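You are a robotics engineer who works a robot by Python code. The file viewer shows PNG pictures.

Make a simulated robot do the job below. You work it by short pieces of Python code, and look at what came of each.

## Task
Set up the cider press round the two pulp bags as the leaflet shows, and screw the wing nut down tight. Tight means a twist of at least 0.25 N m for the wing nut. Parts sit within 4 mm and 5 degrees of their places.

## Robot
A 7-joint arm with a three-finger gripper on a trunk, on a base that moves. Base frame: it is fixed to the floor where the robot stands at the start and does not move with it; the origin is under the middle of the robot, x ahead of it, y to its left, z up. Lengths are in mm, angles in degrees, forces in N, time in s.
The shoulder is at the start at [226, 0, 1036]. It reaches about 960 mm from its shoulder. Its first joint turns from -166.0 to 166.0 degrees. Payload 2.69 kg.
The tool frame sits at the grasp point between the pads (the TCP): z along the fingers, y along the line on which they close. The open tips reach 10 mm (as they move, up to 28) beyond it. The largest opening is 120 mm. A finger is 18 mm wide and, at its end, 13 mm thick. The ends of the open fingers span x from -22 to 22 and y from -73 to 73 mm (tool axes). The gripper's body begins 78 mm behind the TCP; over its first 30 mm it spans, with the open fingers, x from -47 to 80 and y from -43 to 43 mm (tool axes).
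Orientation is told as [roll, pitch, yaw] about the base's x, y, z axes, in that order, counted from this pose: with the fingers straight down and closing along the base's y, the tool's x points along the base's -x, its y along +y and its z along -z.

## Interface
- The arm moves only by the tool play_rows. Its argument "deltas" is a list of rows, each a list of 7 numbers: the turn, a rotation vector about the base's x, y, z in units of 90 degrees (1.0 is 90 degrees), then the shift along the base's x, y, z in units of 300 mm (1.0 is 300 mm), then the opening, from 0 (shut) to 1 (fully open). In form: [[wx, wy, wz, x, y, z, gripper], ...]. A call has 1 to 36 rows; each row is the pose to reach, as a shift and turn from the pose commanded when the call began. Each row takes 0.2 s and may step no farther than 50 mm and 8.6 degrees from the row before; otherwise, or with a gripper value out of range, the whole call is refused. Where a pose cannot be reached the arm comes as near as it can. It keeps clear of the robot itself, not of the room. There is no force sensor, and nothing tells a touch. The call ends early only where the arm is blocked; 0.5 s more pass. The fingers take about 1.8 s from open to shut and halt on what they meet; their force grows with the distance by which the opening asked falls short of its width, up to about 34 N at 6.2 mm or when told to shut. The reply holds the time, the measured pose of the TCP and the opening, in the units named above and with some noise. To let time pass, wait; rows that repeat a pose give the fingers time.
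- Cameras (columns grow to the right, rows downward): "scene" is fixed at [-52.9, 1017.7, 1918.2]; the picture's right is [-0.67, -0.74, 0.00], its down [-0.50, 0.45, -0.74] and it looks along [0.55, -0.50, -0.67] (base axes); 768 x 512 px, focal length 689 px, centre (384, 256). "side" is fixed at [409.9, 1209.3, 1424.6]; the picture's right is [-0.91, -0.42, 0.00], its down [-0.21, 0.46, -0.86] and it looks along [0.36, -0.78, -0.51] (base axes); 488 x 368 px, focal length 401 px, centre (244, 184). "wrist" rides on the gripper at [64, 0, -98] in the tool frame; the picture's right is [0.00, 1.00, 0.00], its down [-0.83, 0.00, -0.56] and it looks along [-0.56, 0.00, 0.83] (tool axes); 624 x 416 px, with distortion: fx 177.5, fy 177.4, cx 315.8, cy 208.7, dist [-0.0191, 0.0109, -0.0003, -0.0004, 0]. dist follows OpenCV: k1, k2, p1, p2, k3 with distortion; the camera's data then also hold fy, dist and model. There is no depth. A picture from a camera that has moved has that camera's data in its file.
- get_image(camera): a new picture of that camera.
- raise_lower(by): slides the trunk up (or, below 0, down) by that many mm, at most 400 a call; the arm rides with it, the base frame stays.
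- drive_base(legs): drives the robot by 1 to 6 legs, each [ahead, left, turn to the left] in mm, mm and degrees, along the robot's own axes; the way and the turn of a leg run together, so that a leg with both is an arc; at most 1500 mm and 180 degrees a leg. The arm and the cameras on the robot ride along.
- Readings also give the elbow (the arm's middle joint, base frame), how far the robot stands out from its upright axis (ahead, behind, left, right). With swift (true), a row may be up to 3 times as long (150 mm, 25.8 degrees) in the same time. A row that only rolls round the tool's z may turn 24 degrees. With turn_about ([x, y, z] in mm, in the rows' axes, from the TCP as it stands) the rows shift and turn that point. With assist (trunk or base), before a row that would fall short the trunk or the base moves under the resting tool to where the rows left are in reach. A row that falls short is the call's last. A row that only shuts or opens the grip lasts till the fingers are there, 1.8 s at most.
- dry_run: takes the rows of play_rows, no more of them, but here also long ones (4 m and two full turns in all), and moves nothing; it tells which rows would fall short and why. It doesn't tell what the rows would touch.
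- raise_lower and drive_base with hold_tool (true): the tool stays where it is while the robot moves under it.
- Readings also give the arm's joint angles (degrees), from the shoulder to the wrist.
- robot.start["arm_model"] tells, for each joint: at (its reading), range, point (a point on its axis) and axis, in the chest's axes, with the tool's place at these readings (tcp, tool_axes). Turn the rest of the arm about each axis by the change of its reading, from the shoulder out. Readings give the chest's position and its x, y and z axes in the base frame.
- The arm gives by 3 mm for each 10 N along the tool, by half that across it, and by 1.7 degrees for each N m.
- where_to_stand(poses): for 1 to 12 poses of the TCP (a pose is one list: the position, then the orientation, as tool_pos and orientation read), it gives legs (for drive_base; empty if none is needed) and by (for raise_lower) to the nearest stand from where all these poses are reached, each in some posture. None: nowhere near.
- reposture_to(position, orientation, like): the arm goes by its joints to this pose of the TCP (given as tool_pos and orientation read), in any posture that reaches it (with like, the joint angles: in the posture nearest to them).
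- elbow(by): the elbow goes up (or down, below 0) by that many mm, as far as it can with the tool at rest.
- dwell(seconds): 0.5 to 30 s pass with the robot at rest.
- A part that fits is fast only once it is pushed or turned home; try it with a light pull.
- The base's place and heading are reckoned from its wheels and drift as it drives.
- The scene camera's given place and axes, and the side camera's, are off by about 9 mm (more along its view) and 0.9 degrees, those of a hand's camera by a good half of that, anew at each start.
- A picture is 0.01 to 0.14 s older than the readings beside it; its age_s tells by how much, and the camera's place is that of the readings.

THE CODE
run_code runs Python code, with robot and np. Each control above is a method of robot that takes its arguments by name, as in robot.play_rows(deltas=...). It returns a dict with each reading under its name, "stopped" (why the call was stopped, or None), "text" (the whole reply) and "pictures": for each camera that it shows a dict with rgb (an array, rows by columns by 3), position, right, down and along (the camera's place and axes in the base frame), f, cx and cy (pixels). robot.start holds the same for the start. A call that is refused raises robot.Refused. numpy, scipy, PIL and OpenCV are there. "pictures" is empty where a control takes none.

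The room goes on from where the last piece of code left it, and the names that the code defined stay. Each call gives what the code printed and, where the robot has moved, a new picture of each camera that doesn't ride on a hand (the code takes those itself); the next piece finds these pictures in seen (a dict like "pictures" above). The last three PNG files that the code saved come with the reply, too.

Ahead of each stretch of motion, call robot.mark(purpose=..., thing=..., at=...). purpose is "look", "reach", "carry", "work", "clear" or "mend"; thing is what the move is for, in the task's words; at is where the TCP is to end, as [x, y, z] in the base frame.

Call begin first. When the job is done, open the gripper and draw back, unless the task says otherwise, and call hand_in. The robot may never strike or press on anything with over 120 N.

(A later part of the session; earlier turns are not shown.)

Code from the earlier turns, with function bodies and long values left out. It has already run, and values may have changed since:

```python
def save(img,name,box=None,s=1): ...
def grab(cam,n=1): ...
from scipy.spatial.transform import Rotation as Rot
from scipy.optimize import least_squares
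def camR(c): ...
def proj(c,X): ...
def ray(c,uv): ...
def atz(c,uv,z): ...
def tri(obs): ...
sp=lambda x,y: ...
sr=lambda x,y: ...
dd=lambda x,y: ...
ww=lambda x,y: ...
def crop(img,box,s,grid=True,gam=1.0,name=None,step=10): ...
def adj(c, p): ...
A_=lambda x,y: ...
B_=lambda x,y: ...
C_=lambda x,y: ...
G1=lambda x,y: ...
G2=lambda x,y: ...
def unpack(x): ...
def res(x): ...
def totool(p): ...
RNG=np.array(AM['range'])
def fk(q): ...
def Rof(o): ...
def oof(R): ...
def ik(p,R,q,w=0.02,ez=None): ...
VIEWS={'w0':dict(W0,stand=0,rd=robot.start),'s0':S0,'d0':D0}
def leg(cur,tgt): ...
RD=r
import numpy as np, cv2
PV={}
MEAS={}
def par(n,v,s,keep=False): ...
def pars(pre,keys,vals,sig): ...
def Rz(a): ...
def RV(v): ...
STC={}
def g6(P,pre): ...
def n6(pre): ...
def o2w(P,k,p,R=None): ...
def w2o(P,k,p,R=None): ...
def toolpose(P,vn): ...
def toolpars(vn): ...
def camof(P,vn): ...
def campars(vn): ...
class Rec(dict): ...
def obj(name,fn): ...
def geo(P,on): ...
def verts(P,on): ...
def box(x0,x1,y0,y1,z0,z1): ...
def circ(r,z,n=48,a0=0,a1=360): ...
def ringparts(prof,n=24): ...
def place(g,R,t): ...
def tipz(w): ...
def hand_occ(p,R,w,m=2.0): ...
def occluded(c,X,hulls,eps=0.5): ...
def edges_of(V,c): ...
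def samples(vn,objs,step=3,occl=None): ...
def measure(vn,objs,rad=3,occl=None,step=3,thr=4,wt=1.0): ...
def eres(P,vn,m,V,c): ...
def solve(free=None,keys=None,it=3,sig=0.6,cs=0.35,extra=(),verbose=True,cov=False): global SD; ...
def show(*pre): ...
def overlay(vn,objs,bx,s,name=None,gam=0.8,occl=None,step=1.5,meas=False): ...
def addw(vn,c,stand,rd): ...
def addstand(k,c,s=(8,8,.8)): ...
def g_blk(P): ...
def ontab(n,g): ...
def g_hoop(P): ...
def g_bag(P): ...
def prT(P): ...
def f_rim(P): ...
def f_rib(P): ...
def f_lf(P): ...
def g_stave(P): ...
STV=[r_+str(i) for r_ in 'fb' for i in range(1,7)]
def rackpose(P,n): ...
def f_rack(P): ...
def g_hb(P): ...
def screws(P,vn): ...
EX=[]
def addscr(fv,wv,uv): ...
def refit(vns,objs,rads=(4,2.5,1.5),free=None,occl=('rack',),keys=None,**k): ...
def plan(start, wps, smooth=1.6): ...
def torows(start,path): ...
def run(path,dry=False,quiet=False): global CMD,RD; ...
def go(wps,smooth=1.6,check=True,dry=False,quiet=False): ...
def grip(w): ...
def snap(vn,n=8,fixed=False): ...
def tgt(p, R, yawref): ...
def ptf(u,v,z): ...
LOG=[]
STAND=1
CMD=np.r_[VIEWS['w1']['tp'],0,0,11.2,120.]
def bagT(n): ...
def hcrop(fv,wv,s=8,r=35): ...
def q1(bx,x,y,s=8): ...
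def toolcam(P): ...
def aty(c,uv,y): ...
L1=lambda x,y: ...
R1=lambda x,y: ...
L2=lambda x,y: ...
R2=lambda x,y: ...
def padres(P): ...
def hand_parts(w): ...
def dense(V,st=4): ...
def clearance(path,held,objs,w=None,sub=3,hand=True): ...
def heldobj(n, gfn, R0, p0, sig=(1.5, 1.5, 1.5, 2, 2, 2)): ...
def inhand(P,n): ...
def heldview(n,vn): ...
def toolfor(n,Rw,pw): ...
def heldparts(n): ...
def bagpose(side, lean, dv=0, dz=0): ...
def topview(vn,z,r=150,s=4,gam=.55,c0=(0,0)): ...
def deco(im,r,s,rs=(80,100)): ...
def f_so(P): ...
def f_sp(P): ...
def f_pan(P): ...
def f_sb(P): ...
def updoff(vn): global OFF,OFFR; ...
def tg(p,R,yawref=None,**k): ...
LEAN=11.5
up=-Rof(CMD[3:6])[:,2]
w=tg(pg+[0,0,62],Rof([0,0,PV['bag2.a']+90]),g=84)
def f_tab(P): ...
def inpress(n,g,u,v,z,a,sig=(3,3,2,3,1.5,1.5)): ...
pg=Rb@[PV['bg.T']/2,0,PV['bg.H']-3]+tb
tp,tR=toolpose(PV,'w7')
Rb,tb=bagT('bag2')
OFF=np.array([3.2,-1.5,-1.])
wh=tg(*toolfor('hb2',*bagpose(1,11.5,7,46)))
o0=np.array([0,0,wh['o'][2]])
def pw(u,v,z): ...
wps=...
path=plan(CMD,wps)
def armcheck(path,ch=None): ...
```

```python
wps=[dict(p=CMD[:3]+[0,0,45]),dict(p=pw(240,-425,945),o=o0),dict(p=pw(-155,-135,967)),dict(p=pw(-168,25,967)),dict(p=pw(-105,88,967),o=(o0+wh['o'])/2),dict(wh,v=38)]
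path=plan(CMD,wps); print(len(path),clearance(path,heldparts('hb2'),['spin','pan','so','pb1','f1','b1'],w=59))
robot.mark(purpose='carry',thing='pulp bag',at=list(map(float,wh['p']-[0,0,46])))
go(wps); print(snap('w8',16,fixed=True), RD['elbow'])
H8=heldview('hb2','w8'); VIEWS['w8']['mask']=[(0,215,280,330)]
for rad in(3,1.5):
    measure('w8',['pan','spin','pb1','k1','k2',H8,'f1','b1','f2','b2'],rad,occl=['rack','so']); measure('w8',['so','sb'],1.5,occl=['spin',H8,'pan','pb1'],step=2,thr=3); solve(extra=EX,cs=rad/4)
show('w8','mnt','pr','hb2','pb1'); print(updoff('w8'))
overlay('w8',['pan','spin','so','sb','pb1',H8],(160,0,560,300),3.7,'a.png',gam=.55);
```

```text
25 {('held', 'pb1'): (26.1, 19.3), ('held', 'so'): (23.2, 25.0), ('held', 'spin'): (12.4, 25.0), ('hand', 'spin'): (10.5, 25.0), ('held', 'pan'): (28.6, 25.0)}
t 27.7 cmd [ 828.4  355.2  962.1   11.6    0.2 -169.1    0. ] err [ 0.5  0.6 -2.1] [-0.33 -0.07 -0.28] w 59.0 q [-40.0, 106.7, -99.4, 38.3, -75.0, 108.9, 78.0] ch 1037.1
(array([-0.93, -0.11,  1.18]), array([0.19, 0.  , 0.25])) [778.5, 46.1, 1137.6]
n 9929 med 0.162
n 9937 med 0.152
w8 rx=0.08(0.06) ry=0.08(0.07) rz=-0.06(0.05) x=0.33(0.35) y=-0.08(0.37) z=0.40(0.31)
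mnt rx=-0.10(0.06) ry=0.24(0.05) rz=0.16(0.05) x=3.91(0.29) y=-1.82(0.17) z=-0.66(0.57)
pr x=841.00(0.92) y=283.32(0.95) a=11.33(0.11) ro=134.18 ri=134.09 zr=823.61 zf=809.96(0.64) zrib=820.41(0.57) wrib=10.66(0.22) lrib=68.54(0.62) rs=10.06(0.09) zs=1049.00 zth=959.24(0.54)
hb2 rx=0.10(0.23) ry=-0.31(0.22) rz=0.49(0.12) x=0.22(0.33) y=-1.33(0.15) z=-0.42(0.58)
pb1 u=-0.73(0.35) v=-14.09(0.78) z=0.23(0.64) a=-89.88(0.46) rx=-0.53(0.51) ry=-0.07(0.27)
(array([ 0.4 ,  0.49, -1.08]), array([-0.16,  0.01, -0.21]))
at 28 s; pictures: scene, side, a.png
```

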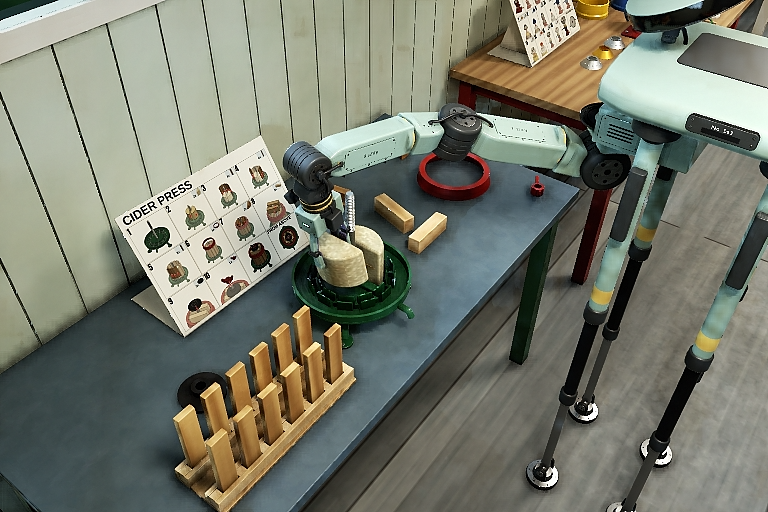

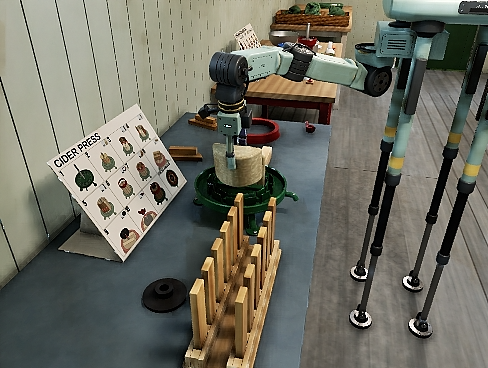

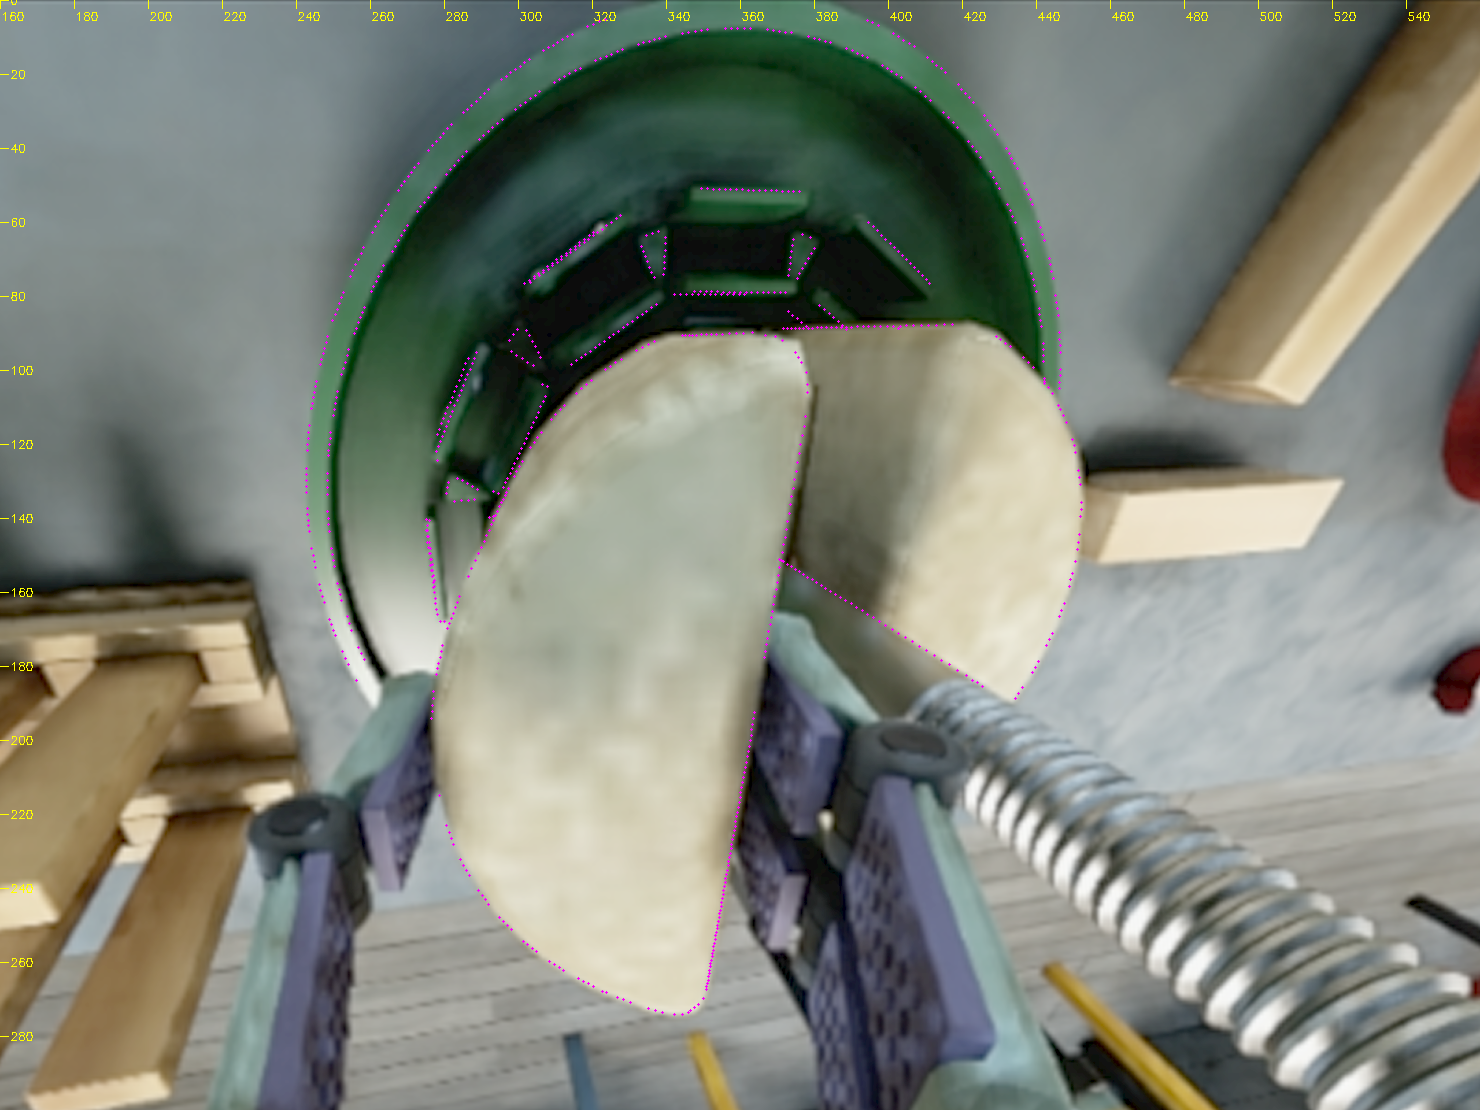

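```python
OFF=np.array([0.6,0.3,-0.3])
wps=[tg(*toolfor('hb2',*bagpose(1,LEAN,1.0,30)),v=25),tg(*toolfor('hb2',*bagpose(1,LEAN,0.3,-0.7)),v=12)]
print(clearance(plan(CMD,wps),heldparts('hb2'),['spin','so','pb1','rib'],w=64))
go(wps); print(snap('w9',12,fixed=True), RD['elbow'])
H9=heldview('hb2','w9'); VIEWS['w9']['mask']=[(0,215,280,330)]
for rad in(2.5,1.5):
    measure('w9',['pan','spin','pb1','k1','k2','f1','b1'],rad,occl=['rack','so',H9]); measure('w9',['so','sb'],1.5,occl=['spin',H9,'pan','pb1'],step=2,thr=3); solve(extra=EX,cs=rad/4)
print(updoff('w9'))
def rel(n,vn):
    R,p=inhand(PV,n); tp,tR=toolpose(PV,vn); Rp,t=prT(PV); return Rp.T@tR@R, Rp.T@(tR@p+tp-t)-[0,0,PV['pr.zf']]
print(rel('hb2','w9')[1], prT(PV)[0].T@(bagpose(1,LEAN,0,0)[1]-ptf(0,0,PV['pr.zf'])))
overlay('w9',['pan','spin','so','sb','pb1',H9],(160,0,560,300),3.2,'a.png',gam=.55);
```

```text
{('hand', 'spin'): (1.4, 5.0), ('held', 'spin'): (5.4, 5.0), ('held', 'so'): (0.7, 5.0), ('hand', 'pb1'): (21.2, 4.7), ('held', 'rib'): (4.9, 5.0), ('held', 'pb1'): (29.2, 4.7)}
t 29.1 cmd [ 832.1  345.3  914.4   11.8    0.2 -168.3    0. ] err [ 1.4 -0.4  2.2] [ 0.43  0.21 -0.07] w 59.0 q [-33.8, 104.4, -99.1, 49.6, -75.0, 103.7, 81.9] ch 1037.3
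(array([-0.93, -1.57,  1.48]), array([ 0.08, -0.26,  0.35])) [813.1, 28.6, 1123.0]
n 10620 med 0.159
n 10623 med 0.153
(array([ 0.82, -1.34,  2.2 ]), array([0.6 , 0.09, 0.05]))
[ 0.29 13.34 11.36] [ 0.   13.32 10.22]
at 29 s; pictures: scene, side, a.png
```

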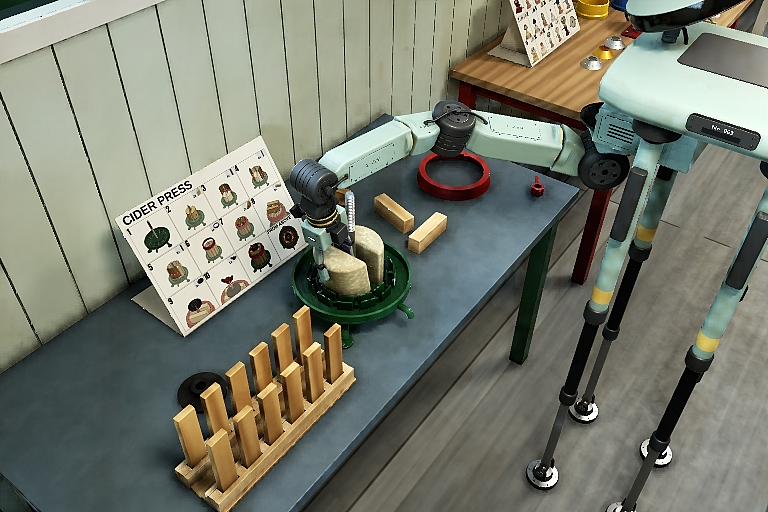

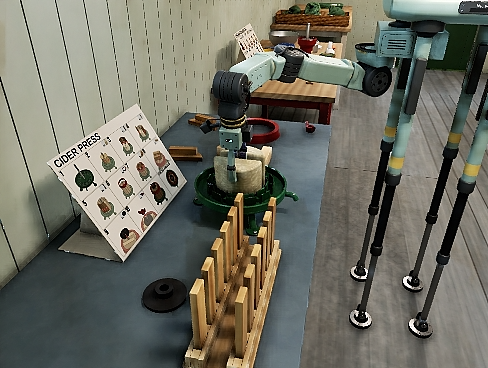

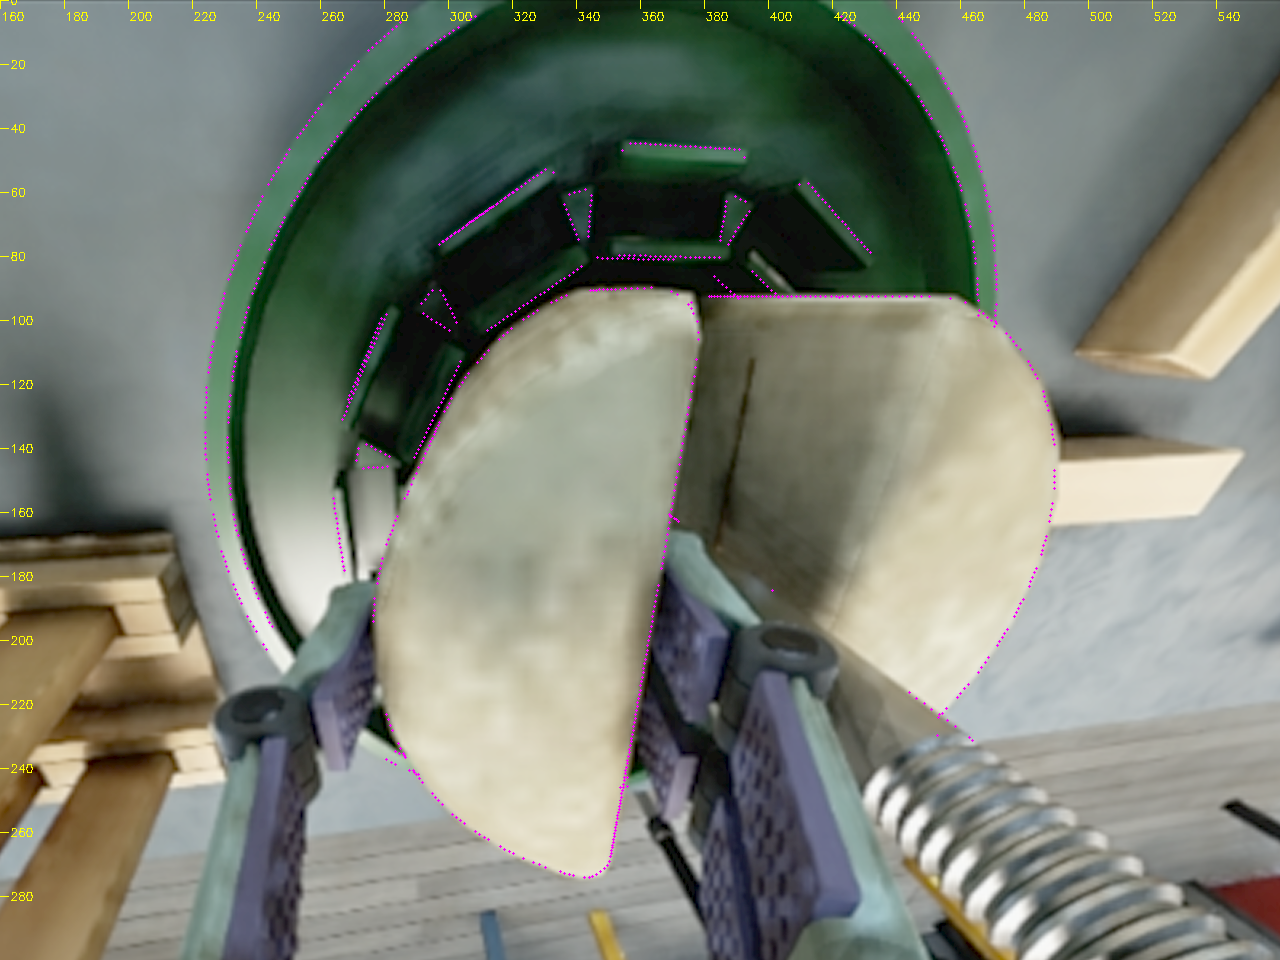

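```python
OFF=np.array([1.5,-0.8,0.]); OFFR=RV([-.15,.05,-.05])
robot.mark(purpose='clear',thing='pulp bag',at=list(map(float,CMD[:3]+[0,10,50])))
grip(64.5)
up=-Rof(CMD[3:6])[:,2]
wps=[dict(p=CMD[:3]+up*50,v=22),dict(p=pw(-25,105,985),o=[4,0,-160]),dict(p=pw(-60,140,990),o=[0,0,PV['rk.a']-90],g=36)]
inpress('pb2',g_bag,0,14,0,90)
print(clearance(plan(CMD,wps),[],['spin','b1','f1'])); print([ (q.round(0),round(e,1)) for q,e,_,_ in armcheck(plan(CMD,wps))[-1:]])
go(wps); print(snap('w10',16,fixed=True))
for rad in(2,1.2):
    for vn in('s10','d10'): measure(vn,['pb2'],rad,occl=['so','spin','rib','pan','pb1','b1','f1'],step=2)
    solve(free=['pb2'],cs=.4)
show('pb2')
overlay('w10',['pan','spin','so','pb1','pb2','lf']+STV,(0,0,624,330),2.5,'a.png',gam=.7,occl=['rack']);
def leafview(vn,s=4):
    R=Rz(PV['lf.a'])@RV([0,-PV['lf.t'],0]); t=np.array([PV['lf.x'],PV['lf.y'],PV['lf.z']])
    a,b=np.meshgrid(-(np.arange(int(PV['lf.W']*s))+.5)/s,PV['lf.H']-(np.arange(int(PV['lf.H']*s))+.5)/s)
    uv=proj(camof(PV,vn),np.c_[b.ravel(),a.ravel(),0*a.ravel()]@R.T+t).astype(np.float32)-.5
    return cv2.remap(VIEWS[vn]['rgb'],uv[:,0].reshape(a.shape),uv[:,1].reshape(a.shape),cv2.INTER_CUBIC)
save(np.vstack([leafview(v,3.6)[100:760] for v in('w1','w10')]),'b.png')
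```

```text
t 29.6 cmd [ 832.1  345.3  914.4   11.8    0.2 -168.3   64.5] err [ 2.  -3.   0.5] [ 0.16  0.06 -0.07] w 64.8 q [-33.8, 104.3, -99.3, 49.6, -75.0, 103.9, 81.9] ch 1037.1
{('hand', 'spin'): (0.3, 0.0)}
[(array([-45., 107., -92.,  39., -78., 102.,  -6.]), np.float64(0.0))]
t 33.4 cmd [757.6 410.9 990.    0.    0.  -78.7  36. ] err [ 1.7 -1.7 -1.1] [-0.2  -0.04 -0.29] w 36.6 q [-44.1, 107.0, -91.6, 39.1, -77.9, 102.3, -5.8] ch 1037.2
(array([-1.14,  1.52, -0.12]), array([ 0.23, -0.05,  0.37]))
n 10693 med 0.152
n 10698 med 0.152
pb2 u=-0.02(0.79) v=12.35(1.17) z=0.35(1.00) a=91.61(0.75) rx=0.41(0.79) ry=-0.54(0.55)
at 33 s; pictures: scene, side, a.png, b.png
```

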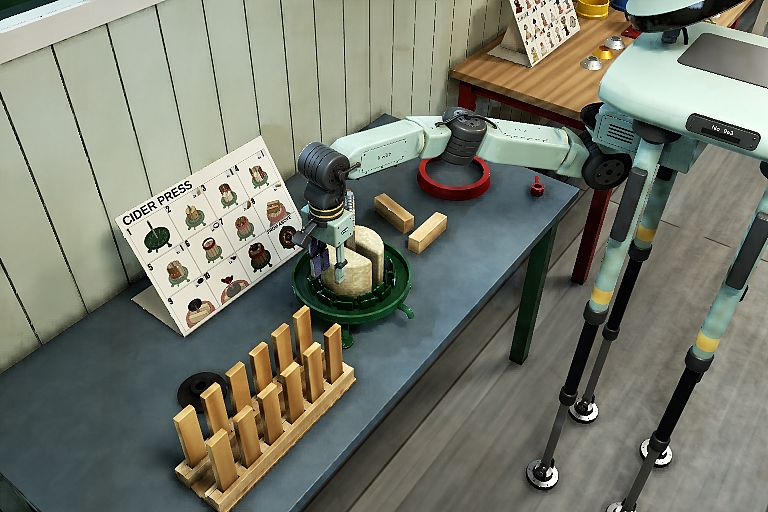

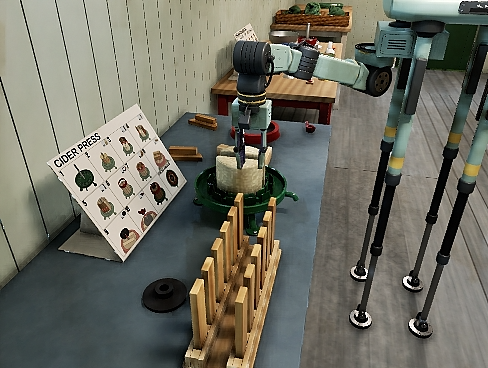

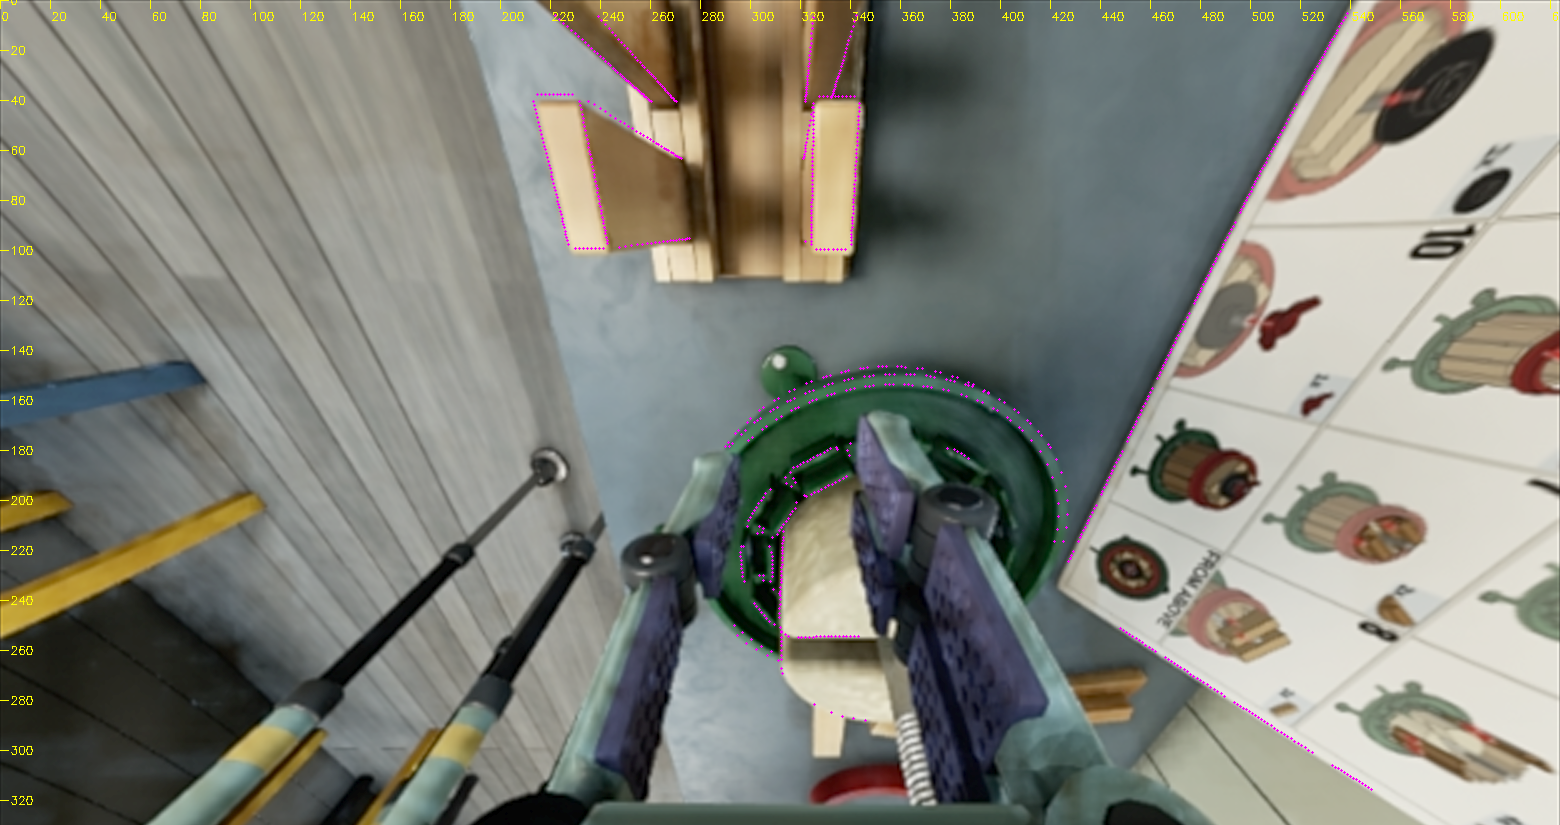

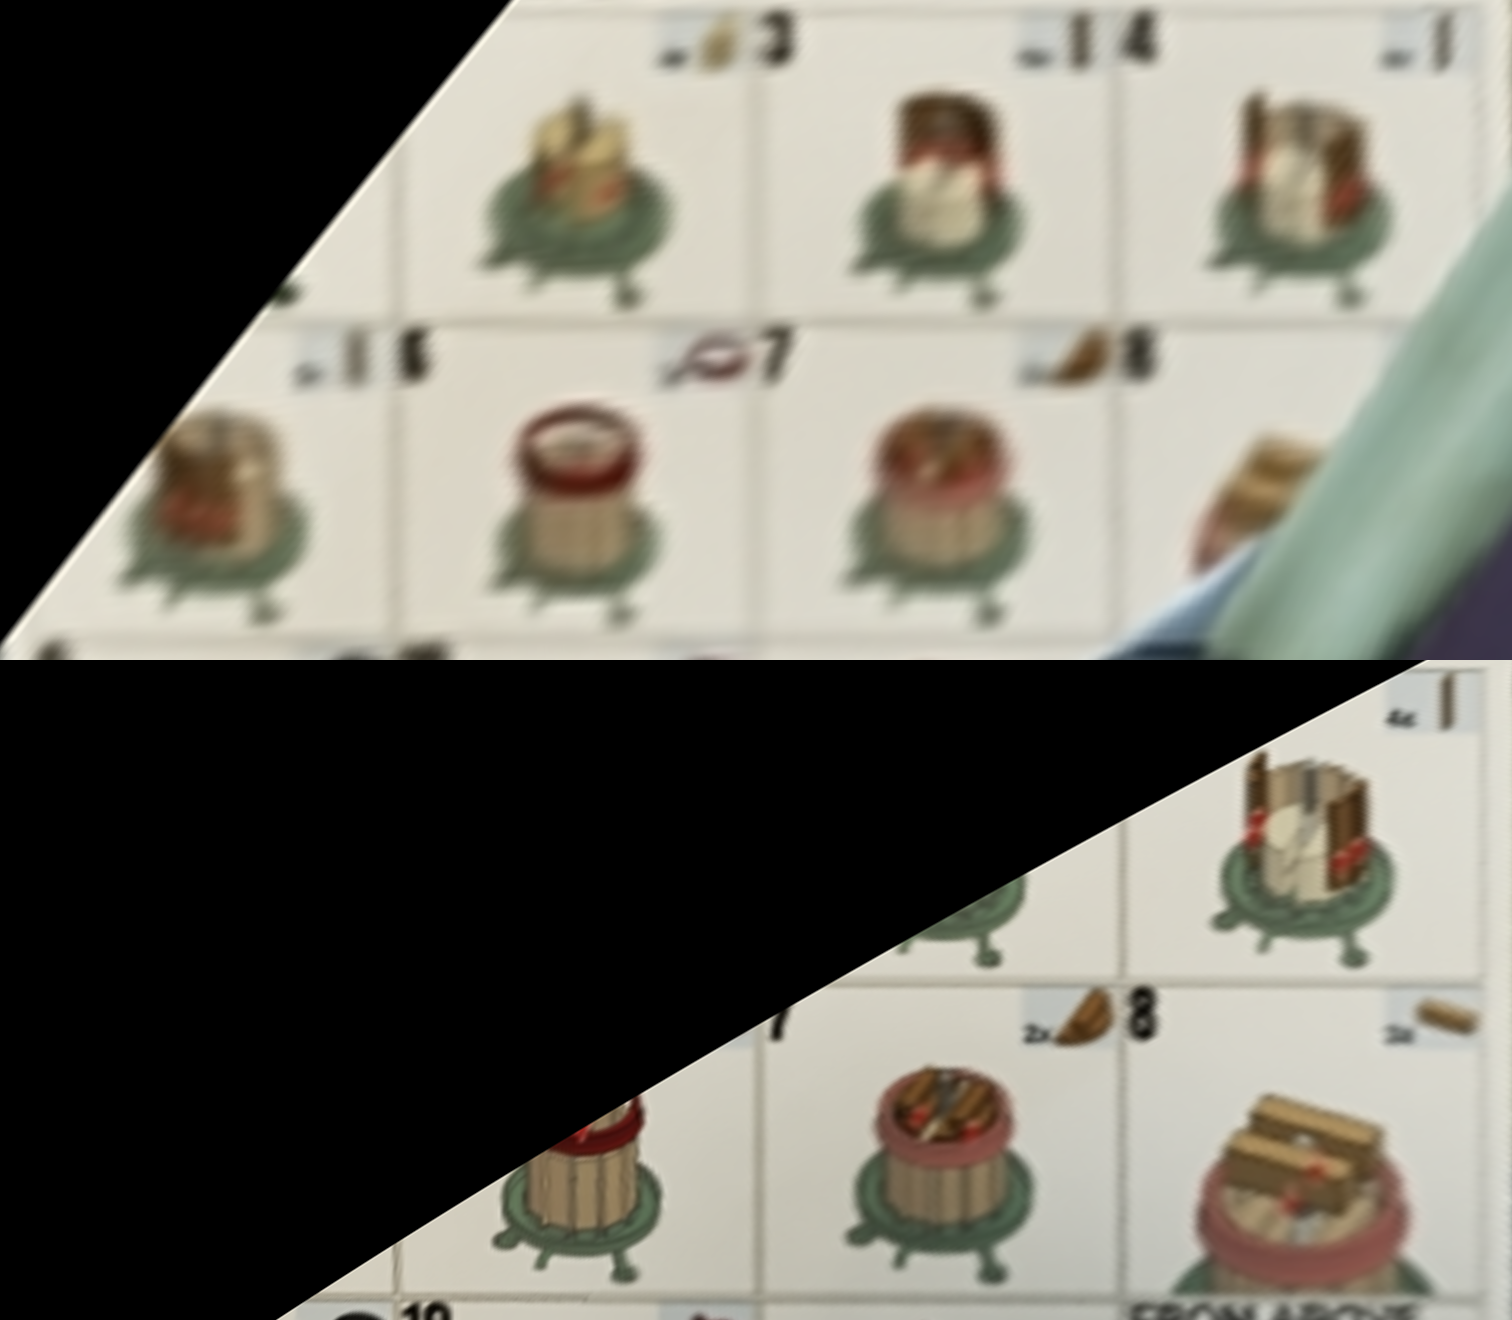

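```python
def ik2(p,R,q,j2=110):
    q=np.clip(q,RNG[:,0]+.1,RNG[:,1]-.1)
    def f(x):
        a,B,pts=fk(x); return np.r_[a-p,np.degrees(Rot.from_matrix(B@R.T).as_rotvec())*4,0.002*(x-q),0.05*(x[1]-j2)]
    s=least_squares(f,q,bounds=(RNG[:,0],RNG[:,1])); return s.x,np.linalg.norm(s.fun[:6])
for us,vs in((-430,110),(-400,60)):
    print(us,vs)
    T=[('b1',-50,220,912,-90),('f1',-130,220,912,-90),('f1 up',-130,220,1020,-90),('b6',-50,520,912,-90),('f6',-130,520,1020,-90)]
    for ph,yw in[(0,-90),(-30,-120),(60,-30),(90,0),(120,30),(-60,-150),(-90,-180),(-120,-210),(-150,-60),(180,-90)]: T.append((ph,88*np.cos(np.radians(ph)),88*np.sin(np.radians(ph)),1020,yw))
    for nm,u,v,z,yw in T:
        q,e=ik2(np.array([u-us+100,v-vs,z-1036.]),Rof([0,0,yw]),np.array([60,110,-70,120,-70,95,np.clip(40-175-yw,-160,160)])); print(nm,q.round(0),round(e,1))
```

```text
-430 110
b1 [ 48. 110. -83. 122. -69.  85. -16.] 0.0
f1 [ 52. 110. -77. 135. -67.  85.  -6.] 0.0
f1 up [ 50. 110. -61. 126. -56. 100.  -6.] 0.0
b6 [ -3. 110. -95.  87. -70.  87.  -2.] 0.0
f6 [ -5. 110. -76.  91. -69. 102.  11.] 0.0
0 [ 58. 110. -78.  86. -70. 102. -58.] 0.0
-30 [ 63. 110. -78.  86. -70. 102. -33.] 0.0
60 [  57.  110.  -74.   98.  -67.  102. -104.] 0.0
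90 [  61.  110.  -71.  107.  -65.  101. -128.] 0.0
120 [  68.  110.  -67.  115.  -62.  101. -156.] 0.0
-60 [ 71. 110. -77.  91. -69. 102.  -5.] 0.0
-90 [ 78. 110. -74.  99. -67. 102.  26.] 0.0
-120 [ 85. 110. -70. 108. -65. 101.  59.] 0.0
-150 [ 87. 110. -67. 115. -62. 101. -85.] 0.0
180 [ 84. 110. -65. 120. -60. 100. -47.] 0.0
-400 60
b1 [ 41. 110. -82. 124. -69.  85.  -6.] 0.0
f1 [ 42. 110. -76. 136. -66.  85.   5.] 0.0
f1 up [ 41. 110. -60. 127. -56. 100.   5.] 0.0
b6 [-11. 110. -96.  82. -69.  87.   2.] 0.0
f6 [-14. 110. -78.  85. -70. 102.  13.] 0.0
0 [ 58. 110. -75.  95. -68. 102. -48.] 0.0
-30 [ 64. 110. -75.  96. -68. 102. -23.] 0.0
60 [ 55. 110. -72. 105. -66. 101. -94.] 0.0
90 [  58.  110.  -68.  113.  -63.  101. -118.] 0.0
120 [  64.  110.  -64.  120.  -59.  100. -146.] 0.0
-60 [ 72. 110. -73. 101. -67. 102.   4.] 0.0
-90 [ 79. 110. -70. 108. -64. 101.  35.] 0.0
-120 [ 85. 110. -66. 116. -61. 101.  68.] 0.0
-150 [ 86. 110. -63. 123. -58. 100. -75.] 0.0
180 [ 82. 110. -60. 127. -56. 100. -37.] 0.0
at 33 s; pictures: none, as the robot has not moved
```

```python
for rad in(3,1.5):
    measure('w10',['tab','pan','lf','pb2','pb1','b1','f1','b2','f2'],rad,occl=['rack','so','spin']); solve(extra=EX,cs=rad/4)
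show('pb2','w10','rk','sv')
robot.mark(purpose='reach',thing='stave',at=list(map(float,ptf(-50,220,912))))
r=robot.drive_base(legs=[[-71,550,0]],hold_tool=True); print(r['text']); RD=r
STAND=2; addstand(2,r['robot x, y, heading'][:2],(10,10,1))
# start from the previous stand's drift
p_=o2w(PV,1,STC[2]); PV['st2.x'],PV['st2.y'],PV['st2.a']=p_[0]-STC[2][0],p_[1]-STC[2][1],PV['st1.a']
print(snap('w11',16,fixed=True))
overlay('w11',['tab','pan','spin','so','pb1','pb2','lf']+STV,(0,0,624,330),2.5,'a.png',gam=.7,occl=['rack']);
```

```text
n 11196 med 0.165
n 11187 med 0.157
pb2 u=-0.24(0.45) v=11.18(0.80) z=0.24(0.86) a=91.13(0.66) rx=-0.09(0.63) ry=-0.26(0.37)
w10 rx=0.04(0.07) ry=0.15(0.06) rz=0.03(0.05) x=-0.15(0.36) y=0.59(0.34) z=0.85(0.27)
rk x=670.48(1.14) y=473.60(0.91) a=11.31(0.12) dv=59.89(0.10) du=79.89(0.25)
sv W=37.06(0.11) T=12.98(0.07) L=171.66(0.31) z0=6.00(0.01)
clock: 45.1
tool_pos: [760.9, 423.3, 988.9]
orientation: [-0.1, -0.1, -79.5]
width: 36.6
joint angles: [52.5, 99.4, -64.2, 121.5, -67.8, 106.4, -15.5]
elbow: [698.3, 83.1, 1112.0]
trunk travel left (down, up): [-613.0, 0.0]
robot x, y, heading: [192.6, 255.6, 10.7]
stands out: [634.0, 306.0, 306.0, 329.0]
chest position: [318.4, 280.1, 1036.7]
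chest axes: [[0.983, 0.1836, -0.0001], [-0.1836, 0.983, 0.0002], [0.0001, -0.0001, 1.0]]
(array([-0.37, -0.39,  1.51]), array([ 0.04, -0.22,  0.29]))
at 45 s; pictures: scene, side, a.png
```

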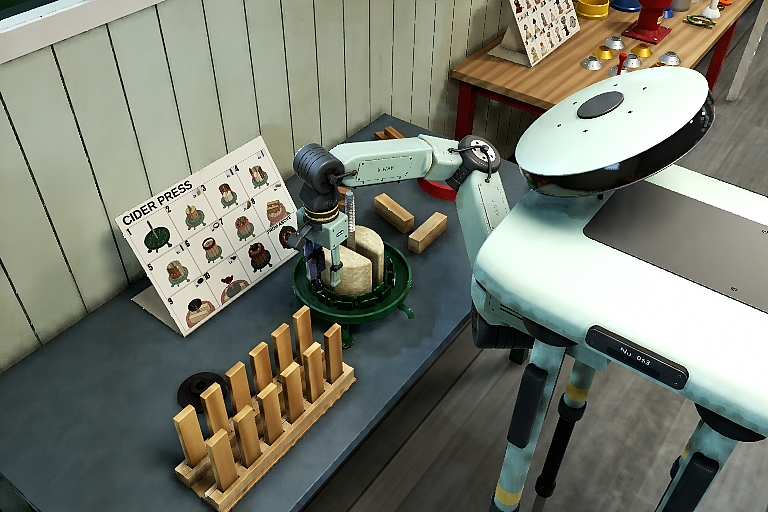

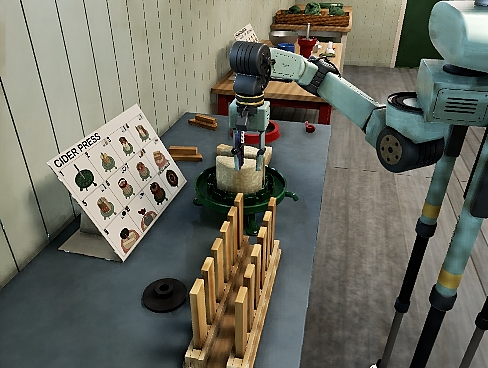

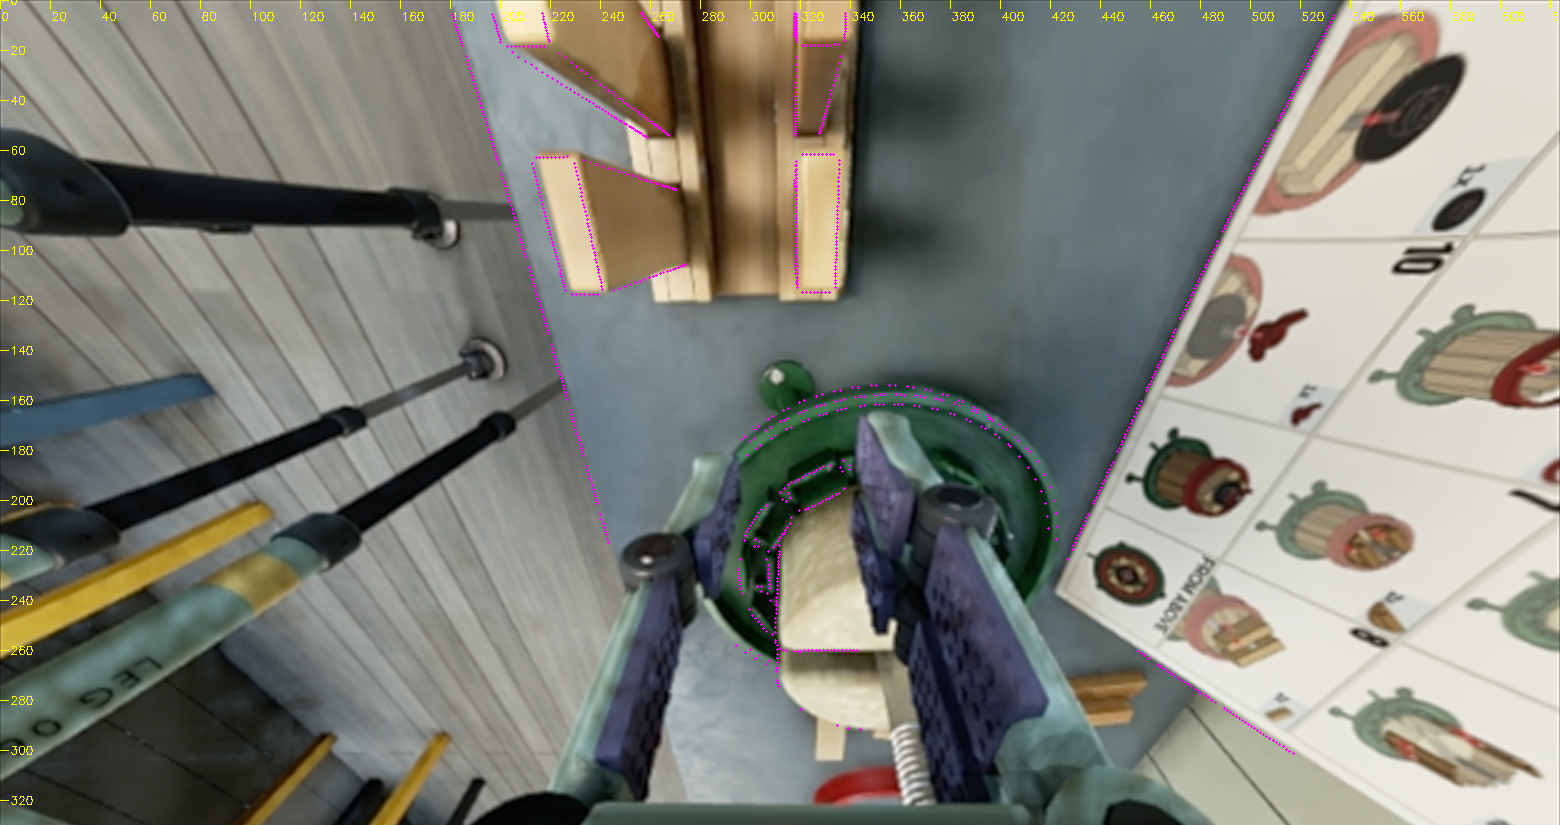

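```python
for rad in(3,1.5):
    measure('w11',['tab','pan','lf','pb2','pb1','b1','f1','b2','f2'],rad,occl=['rack','so','spin']); solve(extra=EX,cs=rad/4)
show('st2','w11','pb2','mnt')
p,R=w2o(PV,2,*toolpose(PV,'w11')); CMD=np.r_[p,oof(R),36.]; OFF=np.zeros(3); OFFR=np.eye(3); print(CMD)
crop(VIEWS['w5']['rgb'],(190,30,320,150),10,gam=.55,name='a.png')
def polar(vn,k,z,s=12,gam=.55):
    Rp,t=prT(PV); rr=108-(np.arange(40*s)+.5)/s; tt=28-(np.arange(56*s)+.5)/s; Tt,Rr=np.meshgrid(tt,rr)
    uv=proj(camof(PV,vn),np.c_[Rr.ravel(),Tt.ravel(),np.full(Rr.size,z)]@(Rp@Rz(30*k)).T+t).astype(np.float32)-.5
    im=cv2.remap(VIEWS[vn]['rgb'],uv[:,0].reshape(Rr.shape),uv[:,1].reshape(Rr.shape),cv2.INTER_CUBIC); im=np.ascontiguousarray((255*(im/255.)**gam).astype(np.uint8))
    for r_ in range(72,108,4): y=int((108-r_)*s); cv2.line(im,(0,y),(12,y),(255,255,0),1); cv2.putText(im,str(r_),(14,y+4),0,.4,(255,255,0),1)
    return im
save(np.vstack([np.hstack([polar('w5',0,833),polar('w5',1,833)]),np.hstack([polar('w9',0,833),polar('w5',-1,833)])]),'b.png')
```

```text
n 11681 med 0.168
n 11666 med 0.159
st2 x=-5.70(1.13) y=-3.30(1.76) a=0.01(0.15)
w11 rx=0.04(0.06) ry=0.22(0.05) rz=0.00(0.12) x=-0.02(0.60) y=-0.01(0.60) z=0.46(0.25)
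pb2 u=-0.17(0.38) v=10.79(0.73) z=0.25(0.81) a=91.15(0.62) rx=-0.25(0.58) ry=-0.17(0.32)
mnt rx=-0.09(0.06) ry=0.30(0.05) rz=0.19(0.04) x=3.85(0.27) y=-1.63(0.15) z=-0.63(0.55)
[760.69 423.09 990.12  -0.2   -0.02 -79.35  36.  ]
at 45 s; pictures: a.png, b.png
```

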